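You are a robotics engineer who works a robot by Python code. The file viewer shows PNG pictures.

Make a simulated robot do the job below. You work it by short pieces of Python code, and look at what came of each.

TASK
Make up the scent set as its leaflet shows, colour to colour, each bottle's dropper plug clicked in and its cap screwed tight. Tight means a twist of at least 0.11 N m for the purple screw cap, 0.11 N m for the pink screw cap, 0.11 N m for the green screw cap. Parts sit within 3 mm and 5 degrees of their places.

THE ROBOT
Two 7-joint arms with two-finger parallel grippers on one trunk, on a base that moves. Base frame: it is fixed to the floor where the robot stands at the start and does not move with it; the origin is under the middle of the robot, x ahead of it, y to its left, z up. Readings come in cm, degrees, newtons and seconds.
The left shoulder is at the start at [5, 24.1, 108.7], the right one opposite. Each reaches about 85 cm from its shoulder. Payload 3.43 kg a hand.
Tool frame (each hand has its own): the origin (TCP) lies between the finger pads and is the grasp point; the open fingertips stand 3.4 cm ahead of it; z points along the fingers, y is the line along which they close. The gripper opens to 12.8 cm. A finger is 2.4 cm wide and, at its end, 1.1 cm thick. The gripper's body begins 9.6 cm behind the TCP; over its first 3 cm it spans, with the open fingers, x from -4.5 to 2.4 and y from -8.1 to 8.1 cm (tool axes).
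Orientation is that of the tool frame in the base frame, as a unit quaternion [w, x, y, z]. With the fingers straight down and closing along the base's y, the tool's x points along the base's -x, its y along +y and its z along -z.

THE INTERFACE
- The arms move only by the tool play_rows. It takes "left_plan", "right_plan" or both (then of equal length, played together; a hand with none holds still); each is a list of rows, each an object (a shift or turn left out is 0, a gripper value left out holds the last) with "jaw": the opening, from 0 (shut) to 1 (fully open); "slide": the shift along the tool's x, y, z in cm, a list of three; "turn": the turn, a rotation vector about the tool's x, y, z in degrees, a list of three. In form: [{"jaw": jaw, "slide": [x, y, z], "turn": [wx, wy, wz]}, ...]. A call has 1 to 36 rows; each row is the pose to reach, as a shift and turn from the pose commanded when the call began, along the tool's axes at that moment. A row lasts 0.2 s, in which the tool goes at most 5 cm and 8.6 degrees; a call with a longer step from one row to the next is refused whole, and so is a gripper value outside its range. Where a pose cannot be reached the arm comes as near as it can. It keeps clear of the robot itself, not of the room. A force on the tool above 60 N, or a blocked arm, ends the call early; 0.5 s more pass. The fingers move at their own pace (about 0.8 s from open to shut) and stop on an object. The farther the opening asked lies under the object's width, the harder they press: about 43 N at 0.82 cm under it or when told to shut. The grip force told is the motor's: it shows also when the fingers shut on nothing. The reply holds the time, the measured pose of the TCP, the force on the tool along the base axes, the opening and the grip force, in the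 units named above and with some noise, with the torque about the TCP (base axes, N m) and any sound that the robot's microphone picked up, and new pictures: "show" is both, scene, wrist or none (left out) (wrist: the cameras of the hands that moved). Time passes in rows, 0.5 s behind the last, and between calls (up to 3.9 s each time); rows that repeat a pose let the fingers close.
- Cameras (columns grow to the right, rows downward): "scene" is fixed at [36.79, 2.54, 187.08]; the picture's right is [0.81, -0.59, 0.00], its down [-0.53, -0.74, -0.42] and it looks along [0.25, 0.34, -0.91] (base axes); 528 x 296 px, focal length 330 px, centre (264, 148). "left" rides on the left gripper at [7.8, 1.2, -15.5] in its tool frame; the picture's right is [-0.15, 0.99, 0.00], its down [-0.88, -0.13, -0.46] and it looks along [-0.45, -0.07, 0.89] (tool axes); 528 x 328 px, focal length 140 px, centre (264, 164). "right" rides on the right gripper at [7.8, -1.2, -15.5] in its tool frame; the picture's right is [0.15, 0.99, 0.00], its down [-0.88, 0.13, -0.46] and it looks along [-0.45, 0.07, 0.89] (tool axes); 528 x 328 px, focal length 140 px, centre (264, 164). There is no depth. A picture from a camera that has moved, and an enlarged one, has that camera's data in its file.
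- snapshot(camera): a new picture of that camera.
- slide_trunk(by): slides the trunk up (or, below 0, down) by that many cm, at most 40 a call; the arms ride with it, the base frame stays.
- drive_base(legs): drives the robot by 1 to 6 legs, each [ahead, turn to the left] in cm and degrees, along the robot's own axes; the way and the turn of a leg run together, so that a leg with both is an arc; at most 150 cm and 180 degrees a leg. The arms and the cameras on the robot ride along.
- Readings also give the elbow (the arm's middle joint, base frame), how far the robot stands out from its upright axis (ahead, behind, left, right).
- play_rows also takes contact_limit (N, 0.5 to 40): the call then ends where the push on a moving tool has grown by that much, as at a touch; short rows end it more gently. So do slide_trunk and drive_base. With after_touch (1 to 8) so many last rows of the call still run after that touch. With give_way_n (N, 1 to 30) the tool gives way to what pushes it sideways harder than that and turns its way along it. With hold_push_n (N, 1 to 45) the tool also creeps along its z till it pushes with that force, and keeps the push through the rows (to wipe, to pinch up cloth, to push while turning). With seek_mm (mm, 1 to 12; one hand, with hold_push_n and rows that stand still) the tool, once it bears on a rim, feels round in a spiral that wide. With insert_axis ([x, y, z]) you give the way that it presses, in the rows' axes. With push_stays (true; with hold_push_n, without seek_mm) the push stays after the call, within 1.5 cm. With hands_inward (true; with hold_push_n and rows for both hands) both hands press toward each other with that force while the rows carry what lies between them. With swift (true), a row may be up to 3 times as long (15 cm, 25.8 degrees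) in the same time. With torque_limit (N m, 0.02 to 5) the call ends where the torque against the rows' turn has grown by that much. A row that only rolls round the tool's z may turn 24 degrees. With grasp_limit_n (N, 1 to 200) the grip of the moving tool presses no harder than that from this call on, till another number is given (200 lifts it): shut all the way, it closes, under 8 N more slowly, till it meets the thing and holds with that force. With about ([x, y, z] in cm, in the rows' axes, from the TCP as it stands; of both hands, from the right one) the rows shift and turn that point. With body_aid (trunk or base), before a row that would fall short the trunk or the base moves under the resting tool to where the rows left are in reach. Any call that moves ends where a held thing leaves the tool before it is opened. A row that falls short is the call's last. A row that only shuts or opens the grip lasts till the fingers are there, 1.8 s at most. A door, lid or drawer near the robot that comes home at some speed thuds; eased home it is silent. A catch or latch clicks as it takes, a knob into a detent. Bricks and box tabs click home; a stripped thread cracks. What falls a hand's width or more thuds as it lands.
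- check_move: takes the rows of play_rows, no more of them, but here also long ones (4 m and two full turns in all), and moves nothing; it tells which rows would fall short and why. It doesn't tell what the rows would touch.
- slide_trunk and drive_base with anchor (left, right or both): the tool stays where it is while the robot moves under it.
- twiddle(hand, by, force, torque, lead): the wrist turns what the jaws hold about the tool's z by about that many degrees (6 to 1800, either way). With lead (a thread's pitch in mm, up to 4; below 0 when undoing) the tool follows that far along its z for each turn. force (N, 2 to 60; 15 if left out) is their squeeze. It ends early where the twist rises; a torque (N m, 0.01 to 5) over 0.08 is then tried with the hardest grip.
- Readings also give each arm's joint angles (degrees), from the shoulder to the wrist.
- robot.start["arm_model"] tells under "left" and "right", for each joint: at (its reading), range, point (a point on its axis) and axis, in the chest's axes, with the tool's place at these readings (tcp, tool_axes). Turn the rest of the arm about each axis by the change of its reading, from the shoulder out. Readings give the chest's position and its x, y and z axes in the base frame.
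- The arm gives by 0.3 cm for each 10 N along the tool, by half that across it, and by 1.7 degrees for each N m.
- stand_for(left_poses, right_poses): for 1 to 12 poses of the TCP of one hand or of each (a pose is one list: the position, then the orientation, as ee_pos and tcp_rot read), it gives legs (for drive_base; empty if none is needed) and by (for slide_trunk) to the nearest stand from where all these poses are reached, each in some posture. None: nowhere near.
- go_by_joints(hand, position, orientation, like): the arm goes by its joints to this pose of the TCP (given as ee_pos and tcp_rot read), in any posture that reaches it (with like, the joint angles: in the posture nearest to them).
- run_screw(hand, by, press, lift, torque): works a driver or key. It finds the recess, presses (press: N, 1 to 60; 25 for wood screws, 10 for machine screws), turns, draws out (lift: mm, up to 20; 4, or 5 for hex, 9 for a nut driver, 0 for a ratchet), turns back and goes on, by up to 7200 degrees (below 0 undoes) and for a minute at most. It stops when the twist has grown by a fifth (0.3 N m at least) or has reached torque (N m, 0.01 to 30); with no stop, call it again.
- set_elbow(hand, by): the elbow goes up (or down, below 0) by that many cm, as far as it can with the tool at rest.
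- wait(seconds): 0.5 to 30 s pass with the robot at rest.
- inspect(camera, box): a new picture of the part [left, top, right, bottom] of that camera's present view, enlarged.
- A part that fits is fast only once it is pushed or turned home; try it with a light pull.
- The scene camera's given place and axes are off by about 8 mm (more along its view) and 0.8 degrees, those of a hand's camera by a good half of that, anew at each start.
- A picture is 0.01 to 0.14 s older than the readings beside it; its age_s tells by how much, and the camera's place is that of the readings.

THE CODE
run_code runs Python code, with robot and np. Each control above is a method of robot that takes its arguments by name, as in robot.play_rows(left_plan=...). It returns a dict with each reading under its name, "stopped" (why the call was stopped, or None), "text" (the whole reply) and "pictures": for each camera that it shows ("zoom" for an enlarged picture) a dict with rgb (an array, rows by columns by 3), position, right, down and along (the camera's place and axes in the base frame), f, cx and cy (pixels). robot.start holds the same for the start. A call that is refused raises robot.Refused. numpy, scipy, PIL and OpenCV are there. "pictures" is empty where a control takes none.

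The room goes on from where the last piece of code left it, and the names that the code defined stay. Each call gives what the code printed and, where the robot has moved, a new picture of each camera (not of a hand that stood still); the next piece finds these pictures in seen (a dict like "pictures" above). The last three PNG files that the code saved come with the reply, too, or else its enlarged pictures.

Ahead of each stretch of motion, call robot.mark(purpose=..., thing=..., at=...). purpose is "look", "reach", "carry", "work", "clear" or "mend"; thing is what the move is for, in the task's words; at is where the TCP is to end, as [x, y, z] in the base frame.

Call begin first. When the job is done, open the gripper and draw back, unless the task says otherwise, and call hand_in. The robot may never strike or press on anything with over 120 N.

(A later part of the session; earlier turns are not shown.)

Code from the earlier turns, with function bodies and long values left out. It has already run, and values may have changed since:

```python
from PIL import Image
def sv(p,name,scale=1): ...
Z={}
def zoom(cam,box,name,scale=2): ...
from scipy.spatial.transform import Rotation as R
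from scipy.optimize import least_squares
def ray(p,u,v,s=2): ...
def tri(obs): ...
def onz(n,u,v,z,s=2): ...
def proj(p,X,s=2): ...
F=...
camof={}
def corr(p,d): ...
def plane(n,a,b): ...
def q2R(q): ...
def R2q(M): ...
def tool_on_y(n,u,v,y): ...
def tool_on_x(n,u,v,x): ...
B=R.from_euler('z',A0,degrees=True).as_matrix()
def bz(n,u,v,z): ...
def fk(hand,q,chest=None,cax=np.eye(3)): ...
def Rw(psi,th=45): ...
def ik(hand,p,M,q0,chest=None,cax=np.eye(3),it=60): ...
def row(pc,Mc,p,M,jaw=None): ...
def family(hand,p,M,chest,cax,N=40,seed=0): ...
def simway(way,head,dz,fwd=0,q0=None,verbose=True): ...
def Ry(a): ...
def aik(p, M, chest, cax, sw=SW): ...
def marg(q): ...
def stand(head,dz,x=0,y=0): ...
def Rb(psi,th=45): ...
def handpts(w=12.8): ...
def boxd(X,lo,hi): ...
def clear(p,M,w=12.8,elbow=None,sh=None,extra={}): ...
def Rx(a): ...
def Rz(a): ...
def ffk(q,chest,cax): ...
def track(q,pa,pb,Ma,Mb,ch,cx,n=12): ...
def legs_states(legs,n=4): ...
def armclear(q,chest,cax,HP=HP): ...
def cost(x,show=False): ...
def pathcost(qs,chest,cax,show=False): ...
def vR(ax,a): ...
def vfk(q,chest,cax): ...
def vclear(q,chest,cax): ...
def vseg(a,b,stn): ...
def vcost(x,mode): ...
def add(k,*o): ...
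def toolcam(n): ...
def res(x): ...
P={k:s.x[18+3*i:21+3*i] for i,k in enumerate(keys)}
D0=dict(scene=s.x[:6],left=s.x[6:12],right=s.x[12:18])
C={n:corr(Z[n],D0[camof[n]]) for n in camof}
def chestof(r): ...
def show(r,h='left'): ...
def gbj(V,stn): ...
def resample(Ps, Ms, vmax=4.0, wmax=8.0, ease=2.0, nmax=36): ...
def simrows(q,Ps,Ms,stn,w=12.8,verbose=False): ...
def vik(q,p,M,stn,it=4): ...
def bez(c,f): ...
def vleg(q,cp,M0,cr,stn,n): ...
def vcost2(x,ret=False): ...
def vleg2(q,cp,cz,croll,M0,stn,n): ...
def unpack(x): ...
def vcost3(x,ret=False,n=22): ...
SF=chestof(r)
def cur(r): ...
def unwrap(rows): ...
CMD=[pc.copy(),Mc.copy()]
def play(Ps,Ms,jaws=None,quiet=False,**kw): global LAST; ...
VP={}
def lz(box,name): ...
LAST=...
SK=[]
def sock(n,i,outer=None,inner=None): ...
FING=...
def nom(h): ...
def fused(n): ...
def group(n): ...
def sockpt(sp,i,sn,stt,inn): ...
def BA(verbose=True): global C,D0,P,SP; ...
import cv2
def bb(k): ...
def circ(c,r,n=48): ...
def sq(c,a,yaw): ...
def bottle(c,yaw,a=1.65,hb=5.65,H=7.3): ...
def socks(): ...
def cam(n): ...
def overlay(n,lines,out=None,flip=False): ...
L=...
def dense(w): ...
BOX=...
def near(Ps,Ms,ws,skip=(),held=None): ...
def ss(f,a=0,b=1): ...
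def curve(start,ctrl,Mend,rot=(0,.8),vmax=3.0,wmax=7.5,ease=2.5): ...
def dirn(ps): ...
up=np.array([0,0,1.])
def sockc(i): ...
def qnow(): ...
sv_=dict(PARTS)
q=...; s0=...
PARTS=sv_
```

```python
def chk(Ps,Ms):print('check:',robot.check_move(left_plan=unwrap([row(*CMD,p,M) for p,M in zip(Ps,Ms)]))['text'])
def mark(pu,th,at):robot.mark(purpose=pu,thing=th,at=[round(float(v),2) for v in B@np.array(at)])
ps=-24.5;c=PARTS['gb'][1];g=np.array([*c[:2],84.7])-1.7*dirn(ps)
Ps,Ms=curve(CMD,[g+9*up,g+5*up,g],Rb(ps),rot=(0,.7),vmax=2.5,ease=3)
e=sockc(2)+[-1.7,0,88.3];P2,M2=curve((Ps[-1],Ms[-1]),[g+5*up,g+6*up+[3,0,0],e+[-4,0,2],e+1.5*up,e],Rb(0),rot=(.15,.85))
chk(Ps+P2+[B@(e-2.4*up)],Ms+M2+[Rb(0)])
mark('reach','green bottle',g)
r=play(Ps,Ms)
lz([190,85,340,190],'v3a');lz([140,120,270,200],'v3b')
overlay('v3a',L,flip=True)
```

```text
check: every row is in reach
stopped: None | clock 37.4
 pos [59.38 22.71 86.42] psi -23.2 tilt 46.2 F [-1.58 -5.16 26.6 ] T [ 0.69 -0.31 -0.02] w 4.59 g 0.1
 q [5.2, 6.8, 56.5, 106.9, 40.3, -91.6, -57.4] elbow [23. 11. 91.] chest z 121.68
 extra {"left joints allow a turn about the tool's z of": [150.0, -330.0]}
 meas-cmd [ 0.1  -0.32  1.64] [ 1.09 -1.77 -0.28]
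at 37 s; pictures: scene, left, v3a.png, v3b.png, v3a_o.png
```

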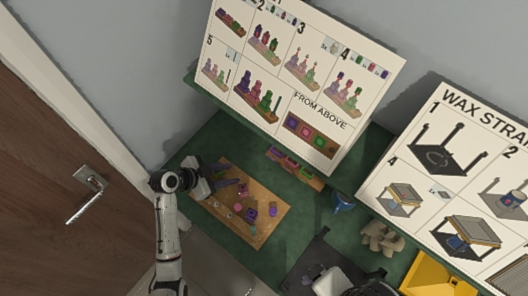

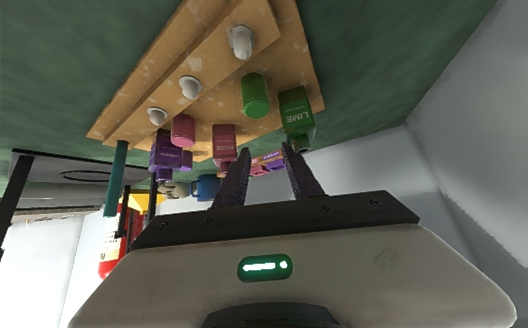

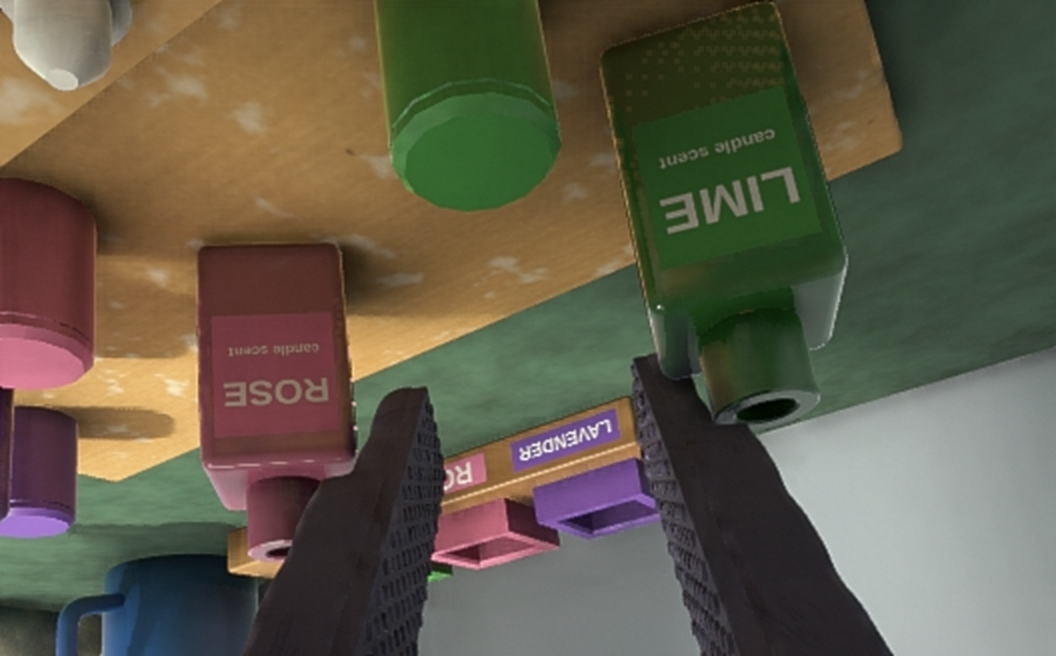

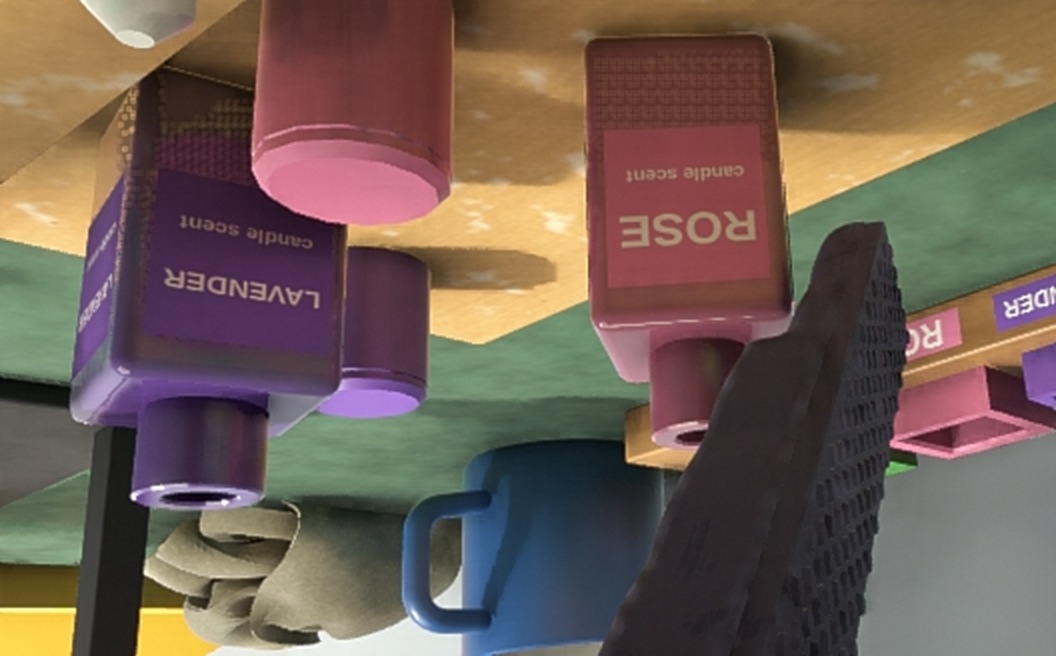

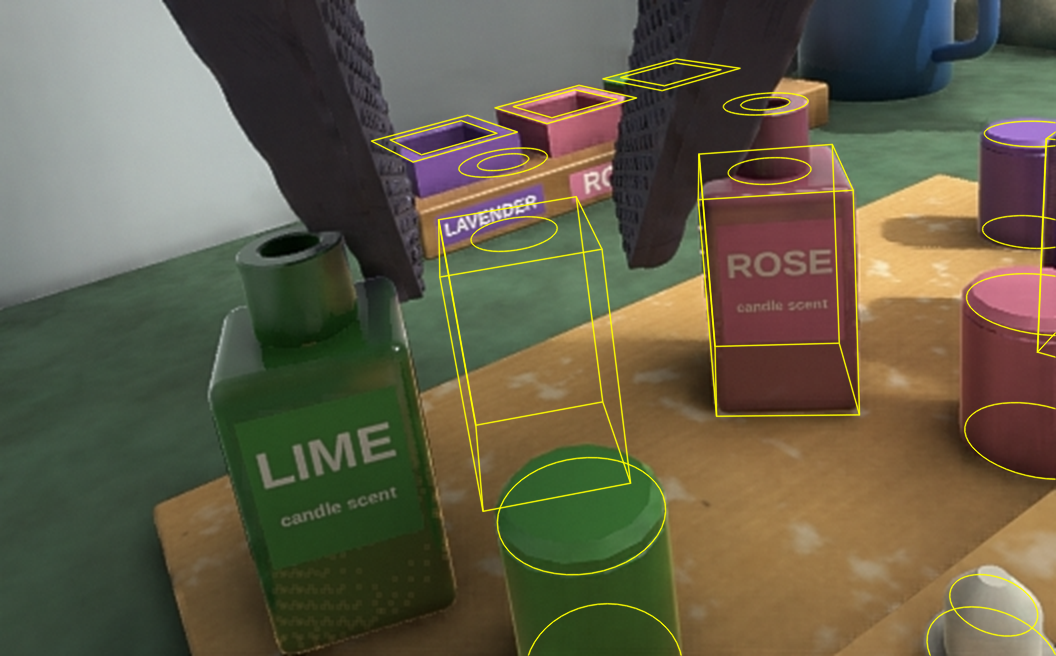

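```python
print(LAST['text'])
r=robot.snapshot(camera='left');print(r['text'],r['pictures']['left']['position'],Z['v3a']['position'],CMD[0]+CMD[1]@[7.8,1.15,-15.5])
for p,M in zip(Ps,Ms):z=B.T@M[:,2];print(B.T@p,np.degrees(np.arctan2(z[1],z[0])).round(1))
zoom('right',[305,102,405,165],'r3a');zoom('scene',[185,145,285,215],'s4');camof.update(r3a='right',s4='scene');zoom('left',[190,70,350,190],'v3c');camof['v3c']='left'
```

```text
clock: 37.4
left_ee_pos: [50.14, 39.08, 86.42]
left_tcp_rot: [0.392, 0.069, 0.917, -0.013]
left_ft_force: [0.0, -5.4, 26.6]
left_torque: [0.75, -0.1, -0.02]
left_grip_width: 4.59
left_grasp_force: 0.1
left_joint angles: [5.2, 6.8, 56.5, 106.9, 40.3, -91.6, -57.4]
left_elbow: [18.97, 16.97, 91.3]
right_ee_pos: [47.83, -6.66, 121.04]
right_tcp_rot: [0.001, -0.02, 1.0, 0.001]
right_ft_force: [0.2, 0.1, 0.8]
right_torque: [-0.01, -0.03, 0.03]
right_grip_width: 12.81
right_grasp_force: 0.1
right_joint angles: [108.4, 0.6, -68.6, 82.1, -73.3, 113.0, -91.7]
right_elbow: [46.24, -33.66, 132.08]
left joints allow a turn about the tool's z of: [150.0, -330.0]
trunk travel left (down, up): [-38.8, 1.3]
robot x, y, heading: [11.35, -12.59, 2.3]
stands out: [44.6, 28.0, 58.4, 30.2]
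chest position: [11.09, -12.97, 121.68]
chest axes: [[0.9992, 0.0389, 0.0021], [-0.0389, 0.9992, 0.0031], [-0.002, -0.0032, 1.0]]
taken [33.95 42.31 91.43] [33.95 42.31 91.43] [33.73 42.65 90.14]
[55.96 27.69 96.38] 9.4
[56.69 26.67 95.66] 7.5
[57.56 25.42 94.51] 1.4
[58.13 24.62 93.46] -5.4
[58.53 24.05 92.41] -12.3
[58.86 23.59 91.14] -19.1
[59.14 23.19 89.01] -24.5
[59.23 23.06 86.75] -24.5
[59.24 23.05 85.32] -24.5
[59.24 23.05 84.7 ] -24.5
at 37 s; pictures: r3a.png, s4.png, v3c.png
```

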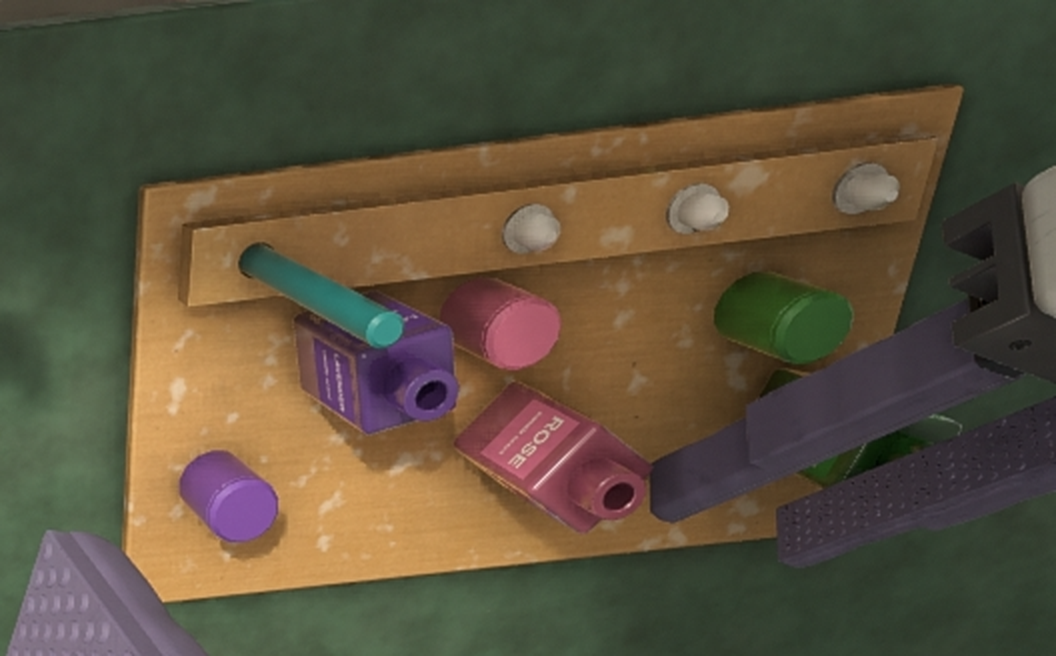

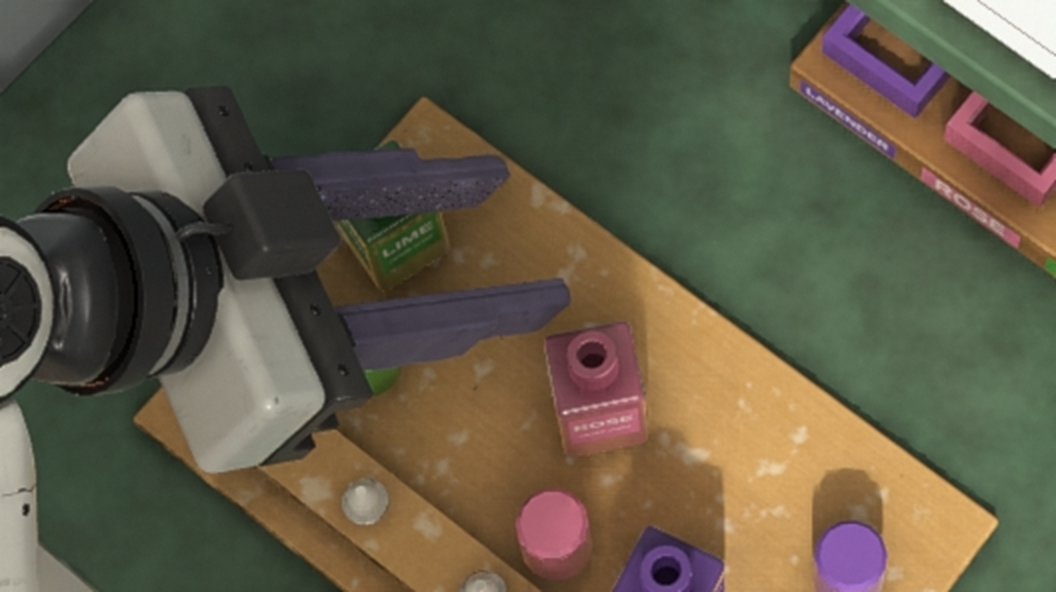

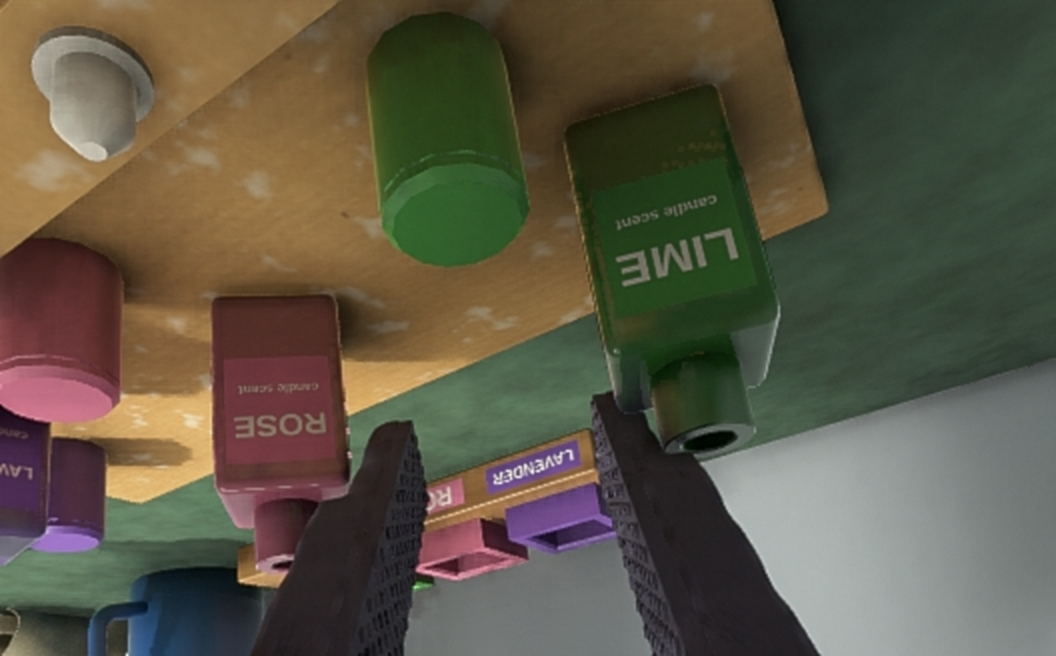

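```python
def bz(n,u,v,z):return B.T@onz(cam(n),u,v,z)
a_,b_=bz('v3c',565,126,78.75),bz('v3c',718,83,78.75);print(a_,b_,np.linalg.norm(a_-b_))
cn=B.T@tri([(cam('v3c'),565,126),(cam('s4'),388,292)])[0];print(cn,bz('s4',388,292,78.75),bz('s4',450,252,78.75))
c=(a_+b_)/2+1.62*dirn(-24.5);c[2]=86.05;print(c)
PARTS['gb'][1]=c
overlay('v3c',bottle(c,-24.5),flip=True)
g=np.array([*c[:2],84.7])-1.7*dirn(ps);b0=B.T@CMD[0];top=g+5.8*up
Ps,Ms=curve(CMD,[b0+5*up,b0+7*up,top+.5*up,top],Rb(ps),vmax=2.0,ease=2.5);near(Ps[3:],Ms[3:],4.6)
for p in Ps:print(B.T@p)
mark('mend','green bottle',top)
r=play(Ps,Ms)
lz([190,50,340,170],'v4a');overlay('v4a',bottle(c,-24.5)+bottle(bb('pneck'),-40)+socks(),flip=True)
```

```text
[58.   26.17 78.75] [59.01 29.29 78.75] 3.2753673103876206
[58.   26.15 78.73] [57.98 26.13 78.75] [60.87 25.28 78.75]
[59.98 27.06 86.05]
near: [('gb', 1.35), ('handle', 2.32), ('pb', 3.28), ('wallL', 4.32), ('gc', 5.45), ('pc', 8.23), ('board', 8.26)]
[59.24 23.05 85.28]
[59.24 23.07 86.65]
[59.2  23.28 88.58]
[59.05 24.18 90.26]
[58.75 25.95 90.91]
[58.52 27.28 90.78]
[58.44 27.76 90.5 ]
stopped: None | clock 39.1
 pos [58.47 27.8  90.49] psi -24.8 tilt 45.0 F [-0.3  -0.64 -0.3 ] T [0.02 0.03 0.01] w 4.62 g 0.1
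 q [7.5, 16.0, 61.3, 105.0, 44.3, -101.2, -54.4] elbow [25. 15. 93.] chest z 121.54
 extra {"left joints allow a turn about the tool's z of": [140.0, -250.0]}
 meas-cmd [-0.01  0.01 -0.06] [-0.18  0.08  0.02]
at 39 s; pictures: scene, right, left, v3c_o.png, v4a.png, v4a_o.png
```

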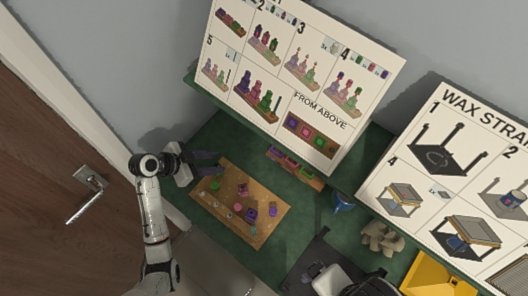

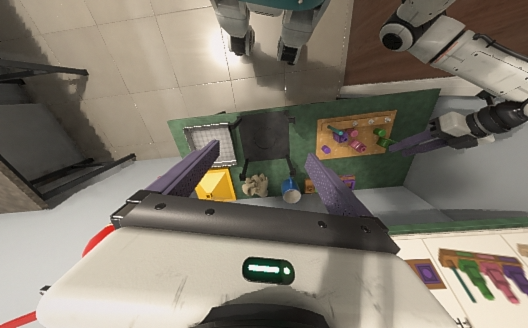

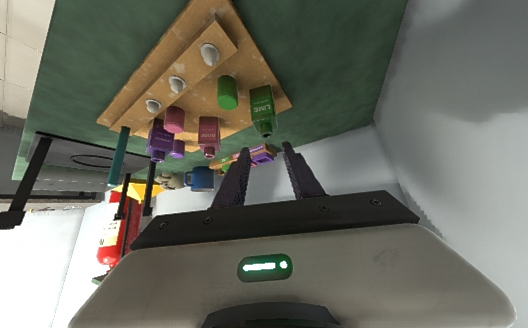

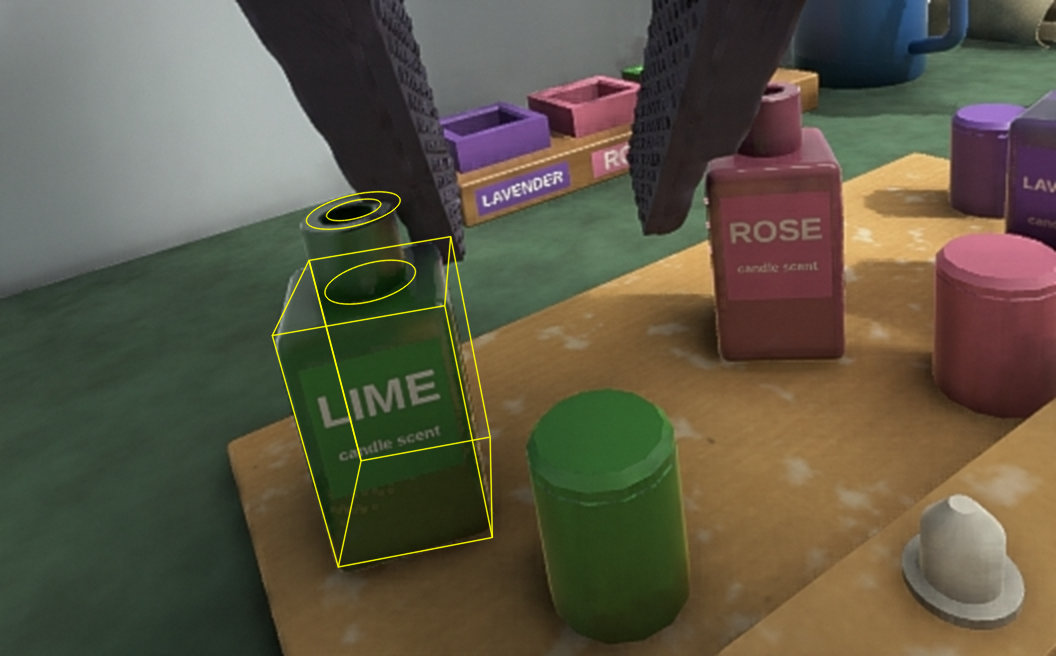

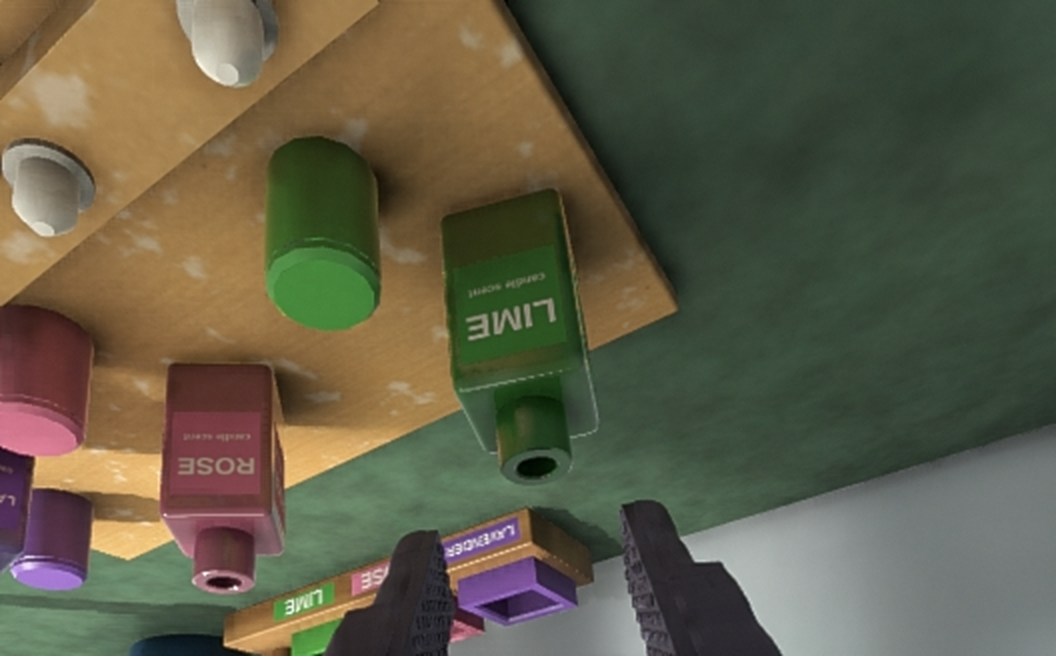

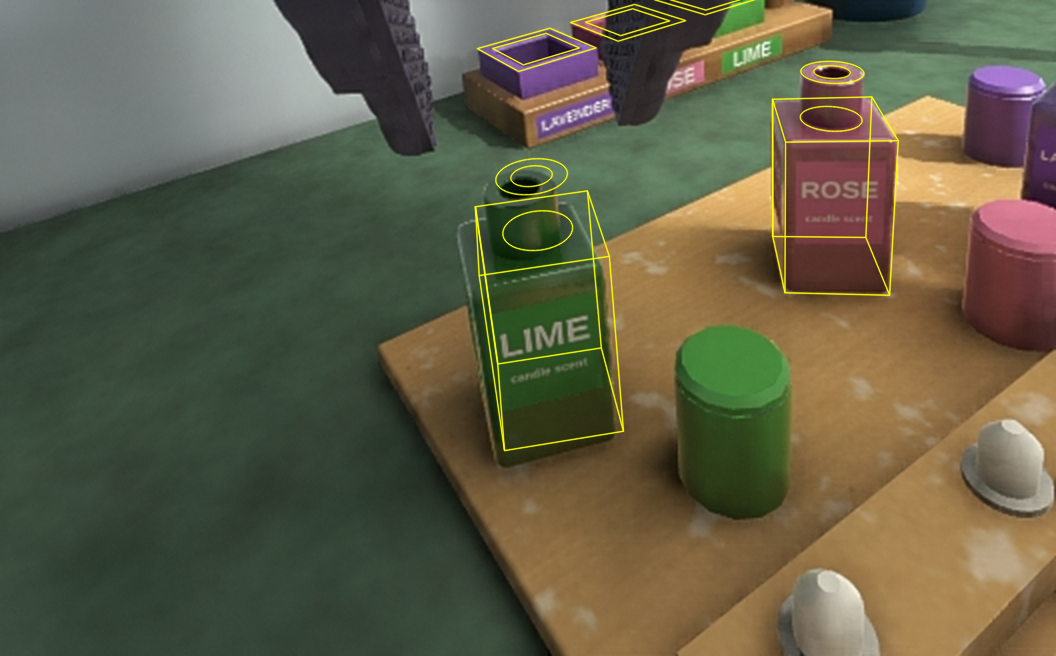

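```python
a_,b_=bz('v4a',441,217,78.75),bz('v4a',559,186,78.75);d=b_-a_;yaw=np.degrees(np.arctan2(-d[0],d[1]));c1=bz('v4a',536,466,86.05);c2=(a_+b_)/2+1.62*dirn(yaw);print(yaw,np.linalg.norm(d),c1,c2)
a2,b2=bz('v4a',459,391,84.3),bz('v4a',588,368,84.3);d=b2-a2;print(np.degrees(np.arctan2(-d[0],d[1])))
zoom('right',[340,110,410,160],'r4a');camof['r4a']='right'
c=np.array([*((c1+c2)/2)[:2],86.05]);overlay('v4a',bottle(c,yaw),flip=True);overlay('r4a',bottle(c,yaw)+bottle(bb('pneck'),-40))
```

```text
-18.021860229273837 3.2798710646715237 [59.55 27.65 86.05] [59.77 27.64 78.75]
-21.775435585585377
at 39 s; pictures: r4a.png, v4a_o.png, r4a_o.png
```

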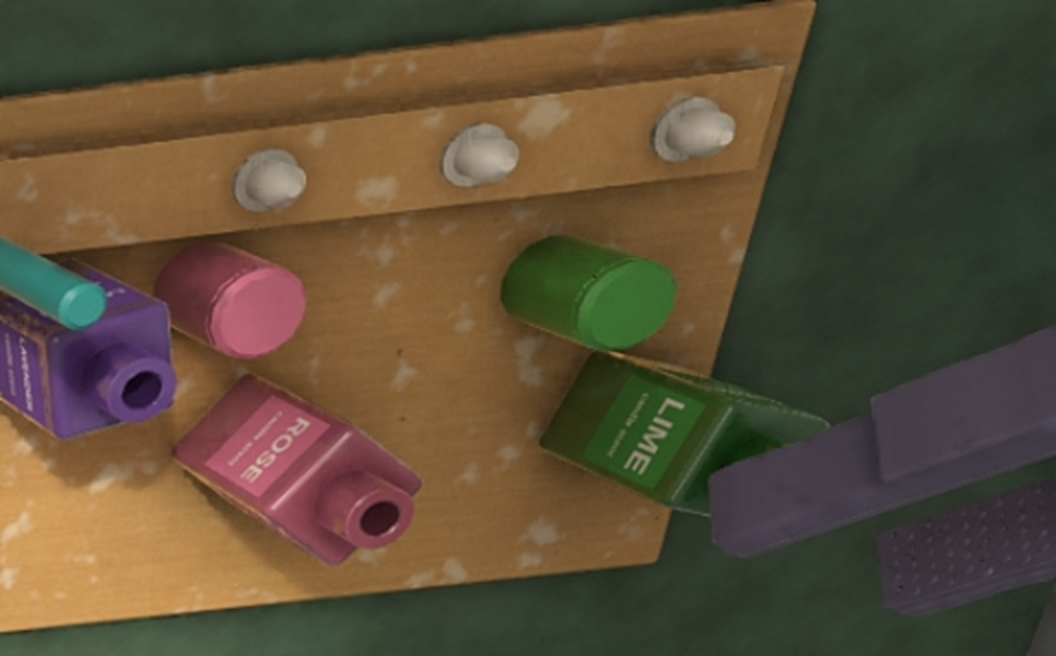

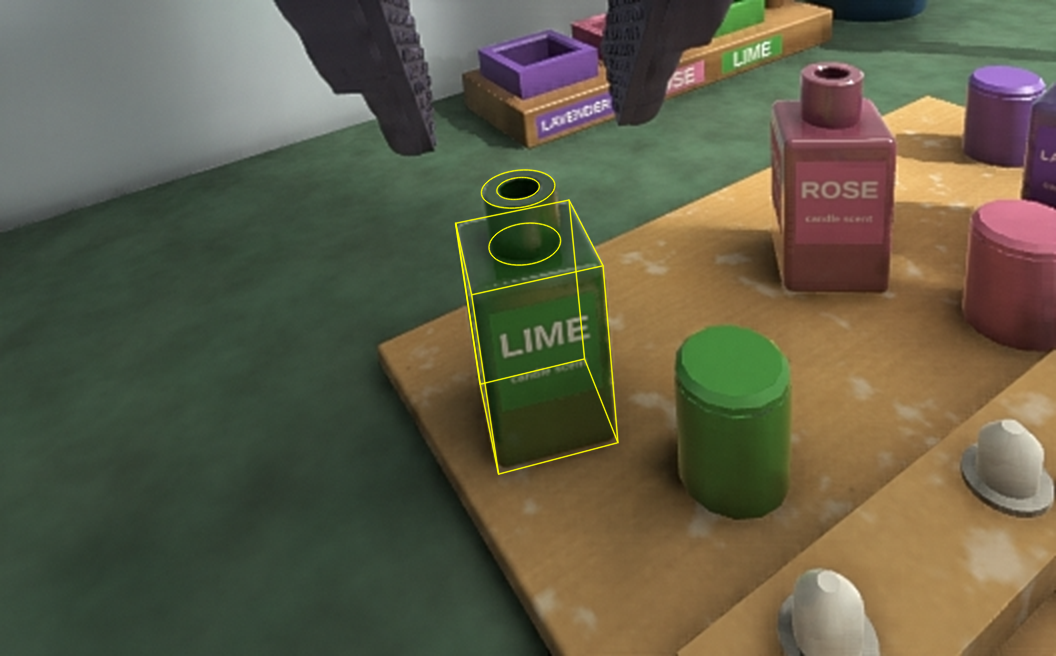

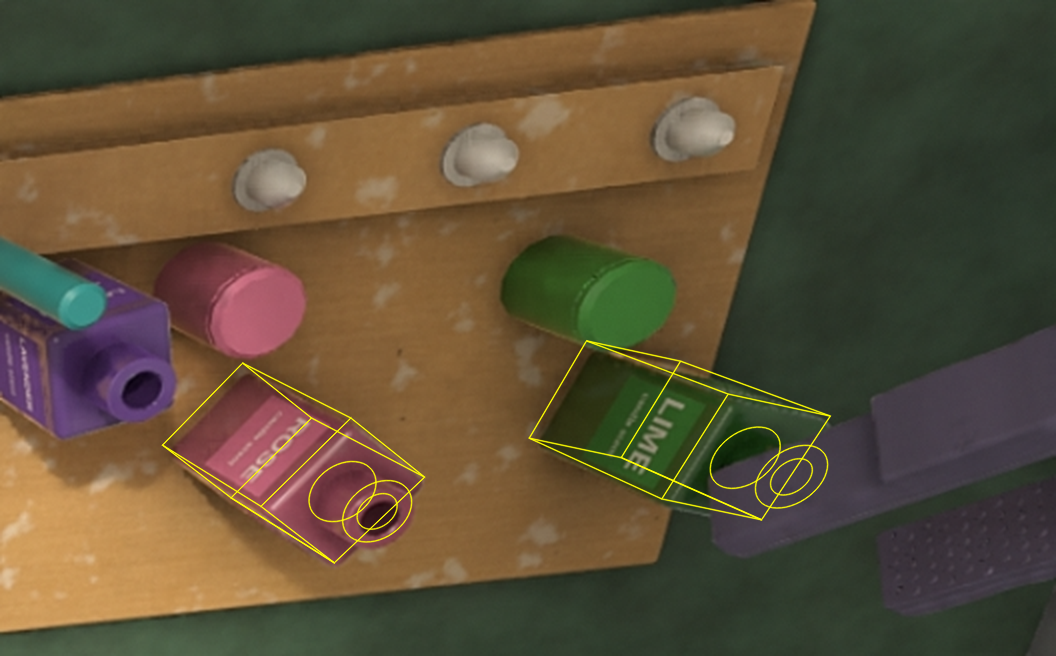

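```python
ps=-20.5;c=np.array([59.62,27.63,86.05]);PARTS['gb']=['bottle',c,ps];g=np.array([*c[:2],84.7])-1.7*dirn(ps)
Ps,Ms=curve(CMD,[g+5.3*up,g+4*up,g+2*up,g],Rb(ps),rot=(0,.4),vmax=1.2,ease=1.5);near(Ps,Ms,4.6)
mark('reach','green bottle',g)
r=play(Ps,Ms,contact_limit=5)
lz([200,65,330,185],'v5a');overlay('v5a',bottle(c,ps),flip=True)
```

```text
near: [('gb', 0.64), ('gc', 0.83), ('handle', 2.0), ('board', 2.7), ('wallL', 4.3), ('p1', 5.13), ('strip', 5.31)]
stopped: None | clock 41.8
 pos [57.94 28.19 84.71] psi -20.9 tilt 45.1 F [-0.48  0.15 -0.2 ] T [-0.03  0.02  0.01] w 4.62 g 0.1
 q [4.3, 10.9, 62.0, 101.0, 42.4, -91.5, -58.6] elbow [23. 13. 92.] chest z 121.54
 extra {"left joints allow a turn about the tool's z of": [140.0, -330.0]}
 meas-cmd [-0.05 -0.01 -0.04] [-0.2 -0.  -0.1]
at 42 s; pictures: scene, left, v5a.png, v5a_o.png
```

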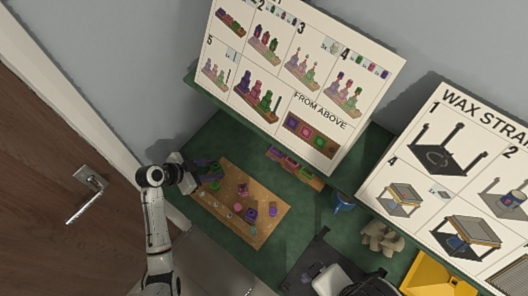

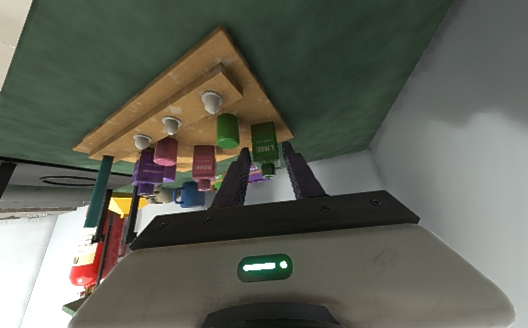

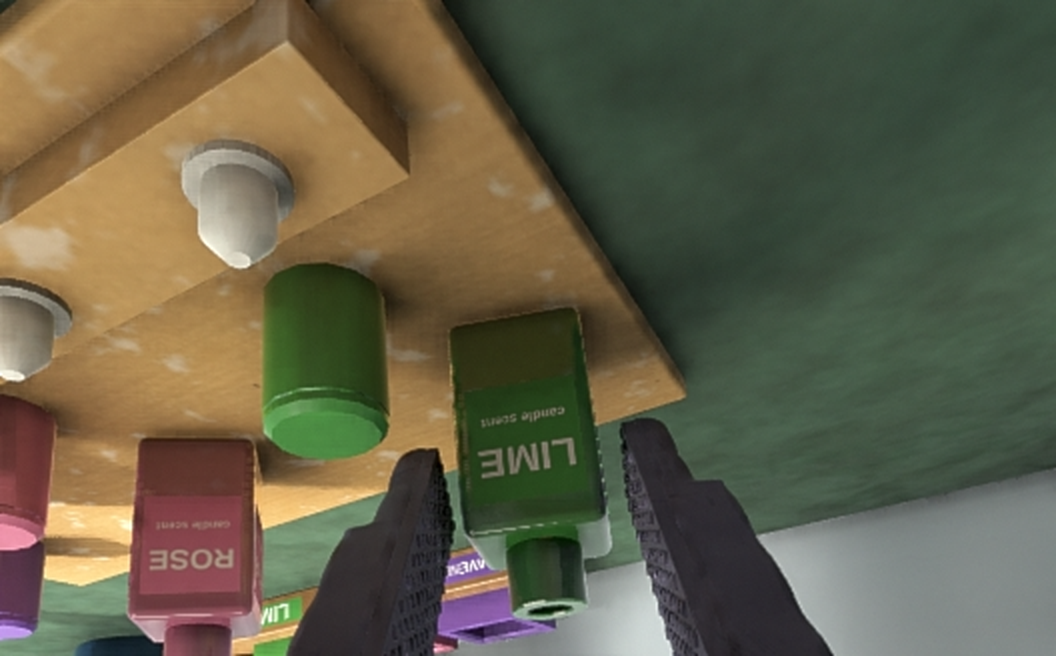

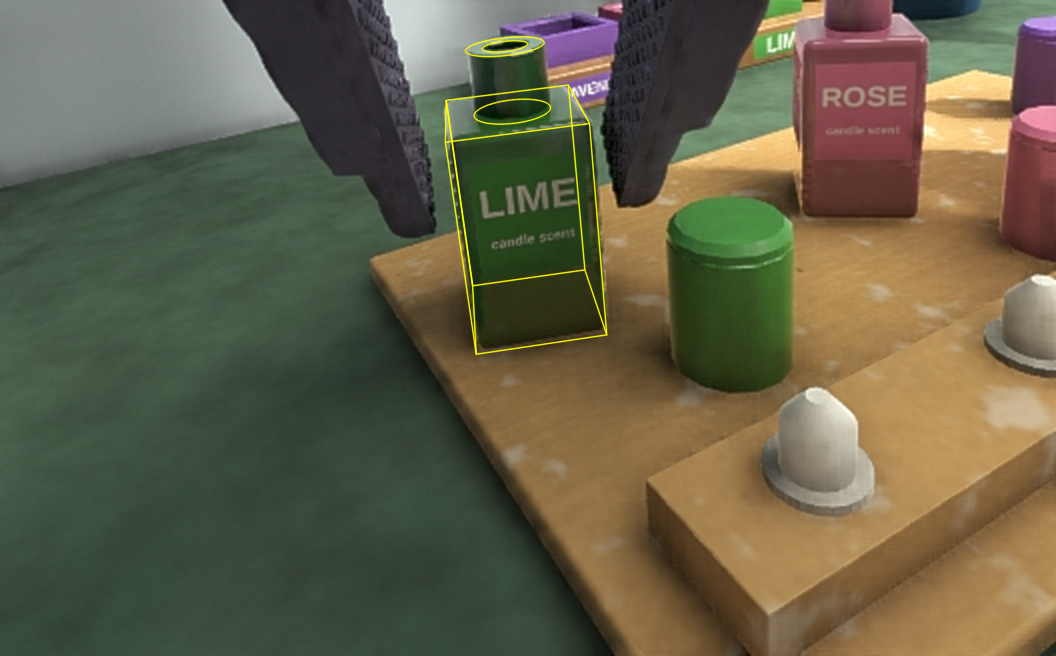

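```python
add('pneck',('v4a',223,582));add('gcap',('v4a',324,295));add('p1',('v4a',228,74),('v5a',239,260),('v3c',95,151));add('p2',('v4a',43,228),('v5a',13,375));add('b_fl',('v4a',676,312),('v5a',685,398),('v3c',828,212));add('strip_nl',('v5a',287,41));add('strip_fl',('v5a',409,176));add('st_nl',('v4a',530,536))
def grip(w=0,n=1,**kw):return play([CMD[0]]*n,[CMD[1]]*n,w,**kw)
r=grip(0,grasp_limit_n=25)
lz([215,105,315,190],'v5b');GRASP=cur(r)
if 2.8<r['left_grip_width']<3.5:
    held=(np.vstack(bottle(c,ps))-g)@B.T@Rb(ps);e=sockc(2)+[-1.7,0,88.4]
    Ps,Ms=curve(CMD,[g+6*up,g+8*up+[8,0,0],e+[-5,3,2],e+1.5*up,e],Rb(0),rot=(.15,.85),vmax=2.6,ease=3);simrows(qnow(),Ps,Ms,SF,3.3);near(Ps,Ms,3.3,skip=['gb'],held=held);chk(Ps,Ms)
```

```text
stopped: None | clock 43.0
 pos [57.94 28.18 84.7 ] psi -20.9 tilt 44.8 F [-0.32 -1.05 -0.3 ] T [-0.02 -0.   -0.03] w 3.34 g 21.6
 q [4.3, 10.8, 61.9, 101.0, 42.3, -91.6, -58.6] elbow [23. 13. 92.] chest z 121.54
 extra {'left_mean force': [-0.17, 0.16, -0.2], 'right_mean force': [0.12, -0.01, 0.14], "left joints allow a turn about the tool's z of": [140.0, -330.0]}
 meas-cmd [-0.06 -0.08 -0.09] [-0.19  0.21 -0.16]
sim: rows 17 worst (0.8, 'body') joint margin 13 err 0.0 end q [ 29. -10.  25.  90. -13. -68. -12.] elbow [33. -2. 96.]
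near: [('held-board', 0.61), ('held-sock', 0.75), ('gc', 1.49), ('held-gc', 1.72), ('handle', 2.03), ('held-stand', 2.45), ('held-tube', 3.04)]
check: every row is in reach
at 43 s; pictures: scene, left, v5b.png
```

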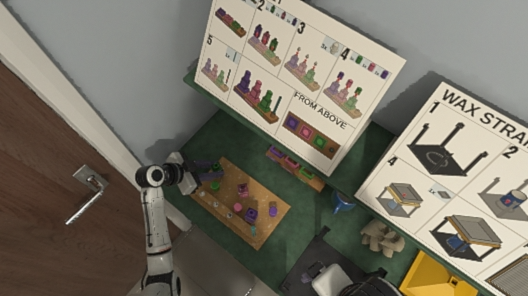

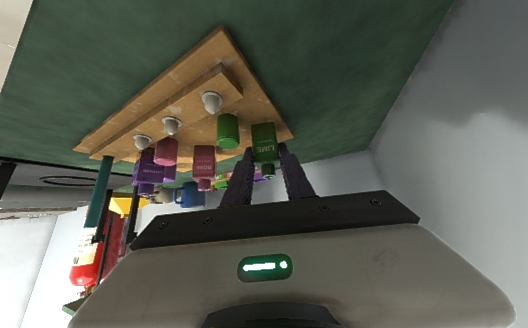

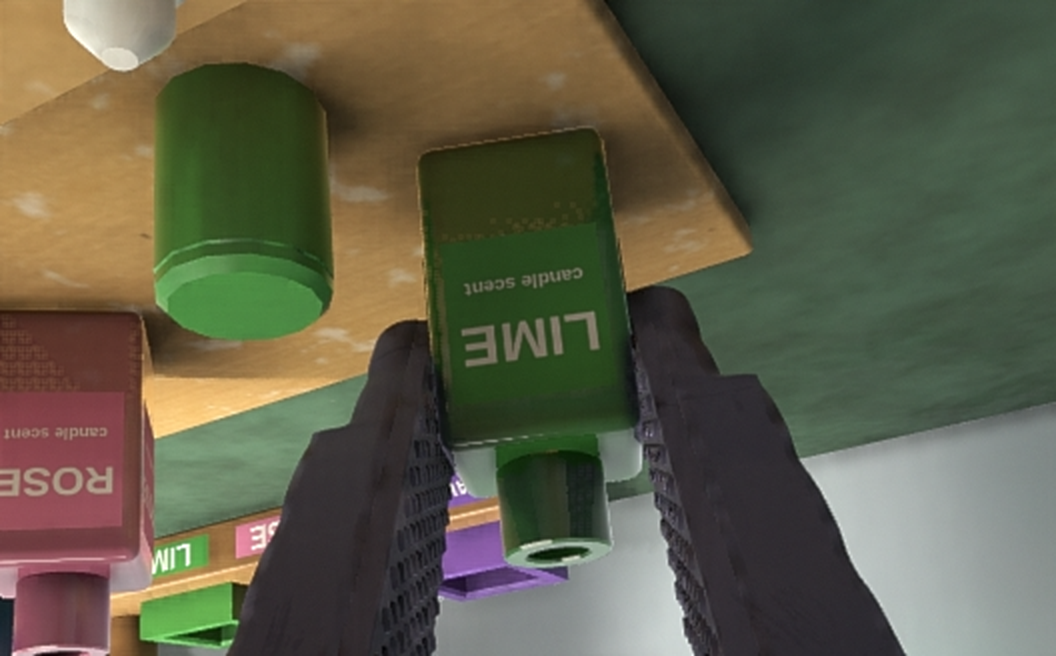

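```python
mark('carry','green bottle',e-2.45*up)
r=play(Ps,Ms)
lz([205,70,335,185],'v6a');lz([270,55,400,150],'v6b');overlay('v6a',socks(),flip=True)
```

```text
stopped: None | clock 47.0
 pos [77.66  3.14 88.5 ] psi -0.0 tilt 44.9 F [ 1.18 -0.26 -0.7 ] T [0.01 0.05 0.05] w 3.34 g 21.6
 q [29.5, -10.7, 25.8, 89.6, -13.2, -67.6, -12.5] elbow [33. -2. 96.] chest z 121.5
 extra {"left joints allow a turn about the tool's z of": [280.0, -30.0]}
 meas-cmd [-0.1  -0.08  0.  ] [-0.08  0.09  0.04]
at 47 s; pictures: scene, left, v6a.png, v6b.png, v6a_o.png
```

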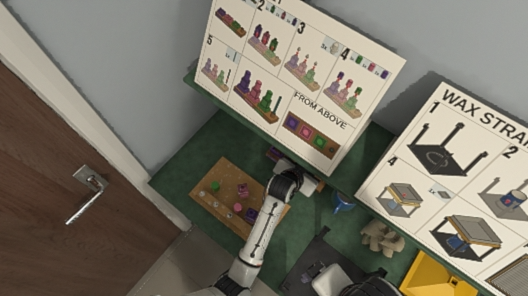

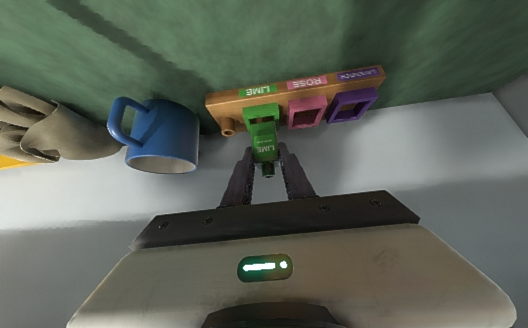

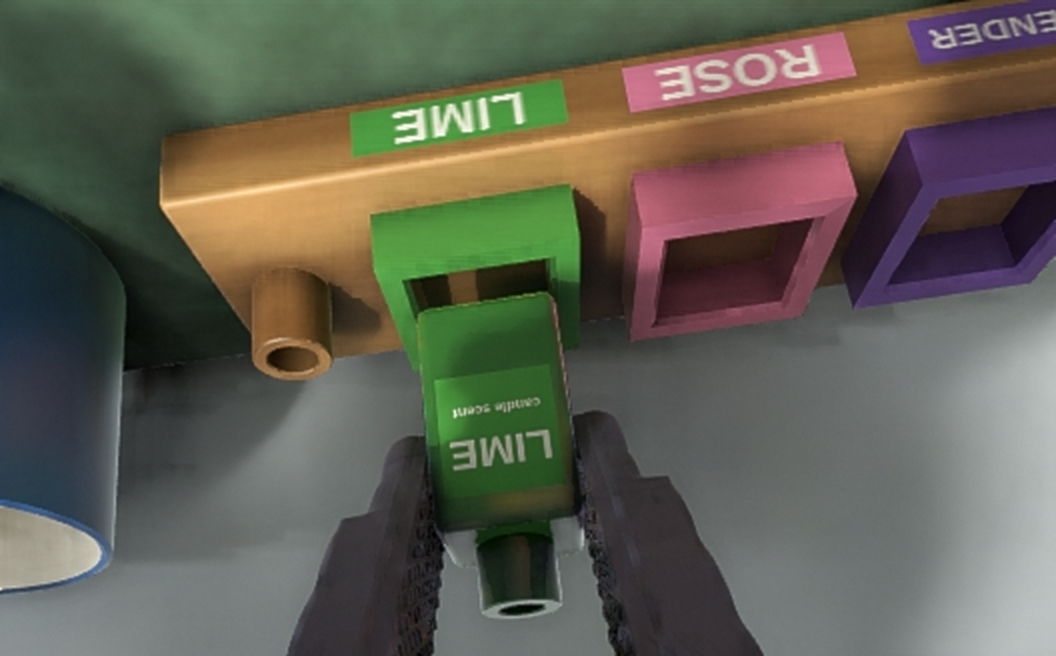

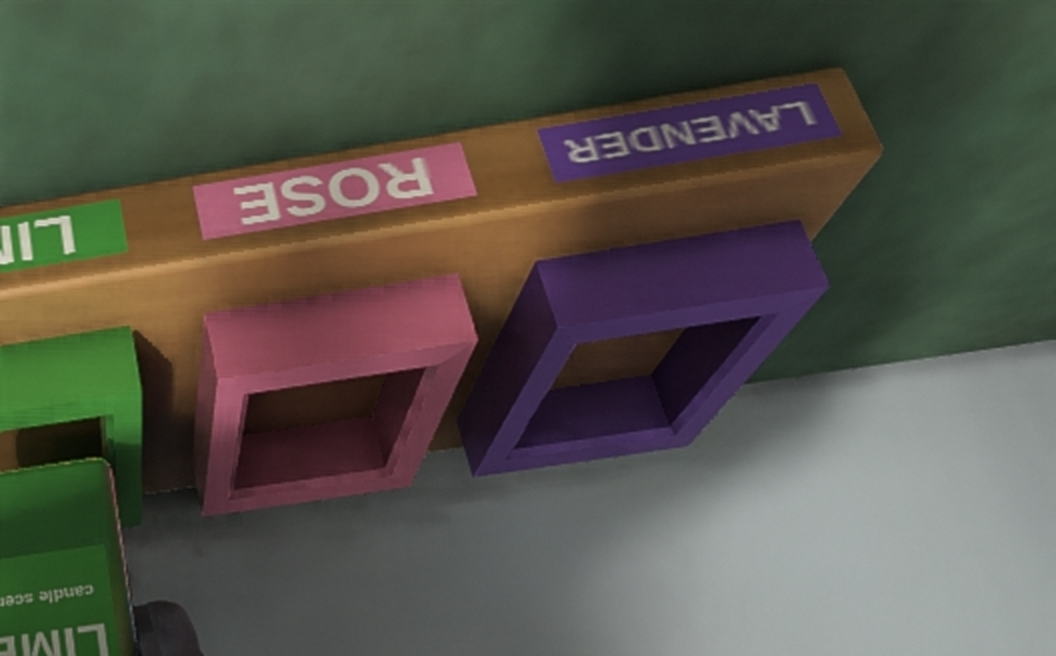

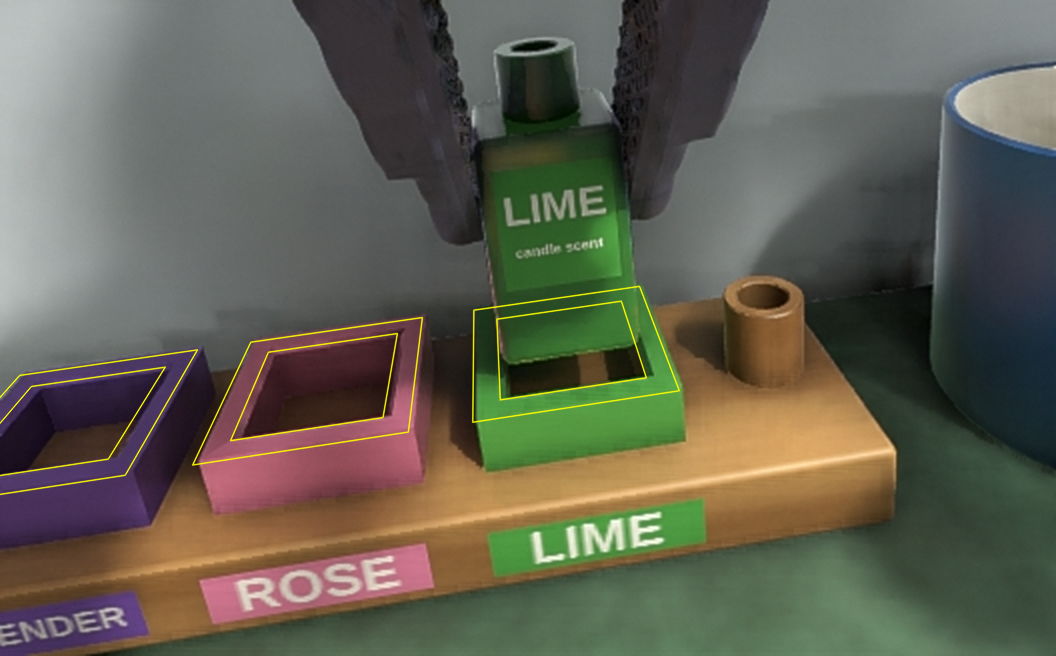

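```python
sock('v6a',2,[(579,236),(374,267),None,(579,347)],[(555,257),(404,280),None,None])
sock('v6a',1,[(857,194),(641,228),(631,340),(802,317)],[(823,216),(665,240),(654,325),(783,304)])
sock('v6b',1,[(478,340),(217,380),(203,515),(413,484)],[(436,365),(246,394),(231,497),(388,471)])
sock('v6b',0,[(829,285),(559,328),(472,476),(688,444)],[(775,313),(575,343),(508,457),(674,428)])
add('tube',('v6a',292,358));add('st_nr',('v6a',161,205));add('st_nl',('v6b',883,148))
F['gneck2']=[('v4a',536,466),('v5a',549,609),('v5b',558,552)]
FING+=[('v5b',626,293,[1.2,1.67,3.4]),('v5b',428,322,[1.2,-1.67,3.4])]
F['legtop']=F['legtop'][:2]
BA()
def intool(n,X):_,t,M=VP[n];return M.T@(B@np.array(X)-t)
def toolpose(n):
    c_=cam(n);tc=corr(toolcam(n),D0['left']);Mw=np.stack([c_['right'],c_['down'],c_['along']],1);Mt=np.stack([tc['right'],tc['down'],tc['along']],1);M=Mw@Mt.T;return c_['position']-M@tc['position'],M
def carry(X,n1,n2):
    t1,M1=toolpose(n1);t2,M2=toolpose(n2);return B.T@(M2@M1.T@(B@np.array(X)-t1)+t2)
zn=(bb('pneck')[2]+bb('gneck')[2]+bb('vneck')[2])/3
cn=bz('v4a',536,466,zn);print('neck',cn,bb('gneck2'),'front',bz('v5b',510,139,bb('b_fl')[2]+.04)+1.66*dirn(ps))
print('held bottom',carry([*cn[:2],78.78],'v5b','v6a'),'socket',sockc(2),'tool',B.T@toolpose('v6a')[0],B.T@toolpose('v5b')[0])
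```

```text
cost 375.3 572 left [-0.34  0.15  0.16  0.15  0.1   0.01] [0.05 0.05 0.07 0.11 0.11 0.09] 
stand [79.41  9.54 -0.01 81.76  6.38  2.44  1.83] [0.1  0.06 0.15 0.08 0.01 0.01 0.01]
outliers [(('b_fl', 'v3c'), array([-83.8,  68.3])), (('st_nl', 'v4a'), array([1.5, 4.1])), (('st_nr', 'r2b'), array([1.5, 2.8])), ((0, -1, -1, 0, 'r1b'), array([-0.7, -2.4])), ((1, 1, 1, 1, 'v2b'), array([2.2, 1.8])), ((2, 1, -1, 1, 'v2b'), array([1.7, 2.9])), ((2, 1, 1, 1, 'v2b'), array([3.8, 2.1])), ((0, -1, -1, 0, 'r2b'), array([0.7, 2.8])), ((1, 1, 1, 0, 'v6b'), array([-2.5,  0.6])), ((0, 1, 1, 1, 'v6b'), array([-0. ,  2.8]))]
b_fl [65.4  30.68 78.8 ]
b_fr [65.61  0.86 78.86]
b_nr [47.93  0.72 78.77]
b_nl [47.69 30.48 78.82]
gneck [60.76 22.29 86.13]
pneck [59.39 16.05 86.1 ]
vneck [54.7   8.67 86.07]
gcap [55.11 24.62 82.25]
pcap [54.1  13.9  82.29]
vcap [60.17  4.14 82.35]
stick [50.81  4.61 90.08]
p1 [50.62 26.61 81.62]
p2 [50.69 20.64 81.56]
p3 [50.74 14.67 81.51]
st_nl [75.74 19.07 80.05]
st_nr [75.78 -3.97 80.05]
strip_nr [49.44  2.19 79.94]
strip_fr [52.31  2.25 79.98]
t_nl [42.06 44.72 77.97]
legtop [ 62.58 -12.27  94.61]
strip_nl [49.1  29.07 80.01]
strip_fl [52.03 29.1  80.  ]
tube [79.4  -2.13 82.33]
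gneck2 [59.54 27.58 86.13]
[[-0.02  0.   -0.   -0.05 -0.04 -0.04]
 [-0.03  0.01  0.03  0.05 -0.08  0.03]
 [ 0.02 -0.   -0.01  0.07  0.09  0.01]
 [-0.02  0.08 -0.01 -0.01  0.03 -0.04]
 [-0.08  0.06 -0.02 -0.07  0.11 -0.1 ]
 [ 3.4  -2.81  0.08 -0.02 -0.02  0.52]
 [ 0.02  0.01 -0.12 -0.04  0.02  0.  ]
 [ 0.01  0.01  0.    0.01  0.02  0.05]
 [-0.    0.   -0.03 -0.03  0.03 -0.06]
 [-0.01 -0.02 -0.01  0.06 -0.08  0.  ]]
neck [59.6  27.58 86.1 ] [59.54 27.58 86.13] front [59.79 27.5  78.84]
held bottom [79.28  3.25 82.52] socket [79.41  3.16  0.  ] tool [77.58  3.15 88.5 ] [57.98 28.11 84.76]
at 47 s; pictures: none, as the robot has not moved
```

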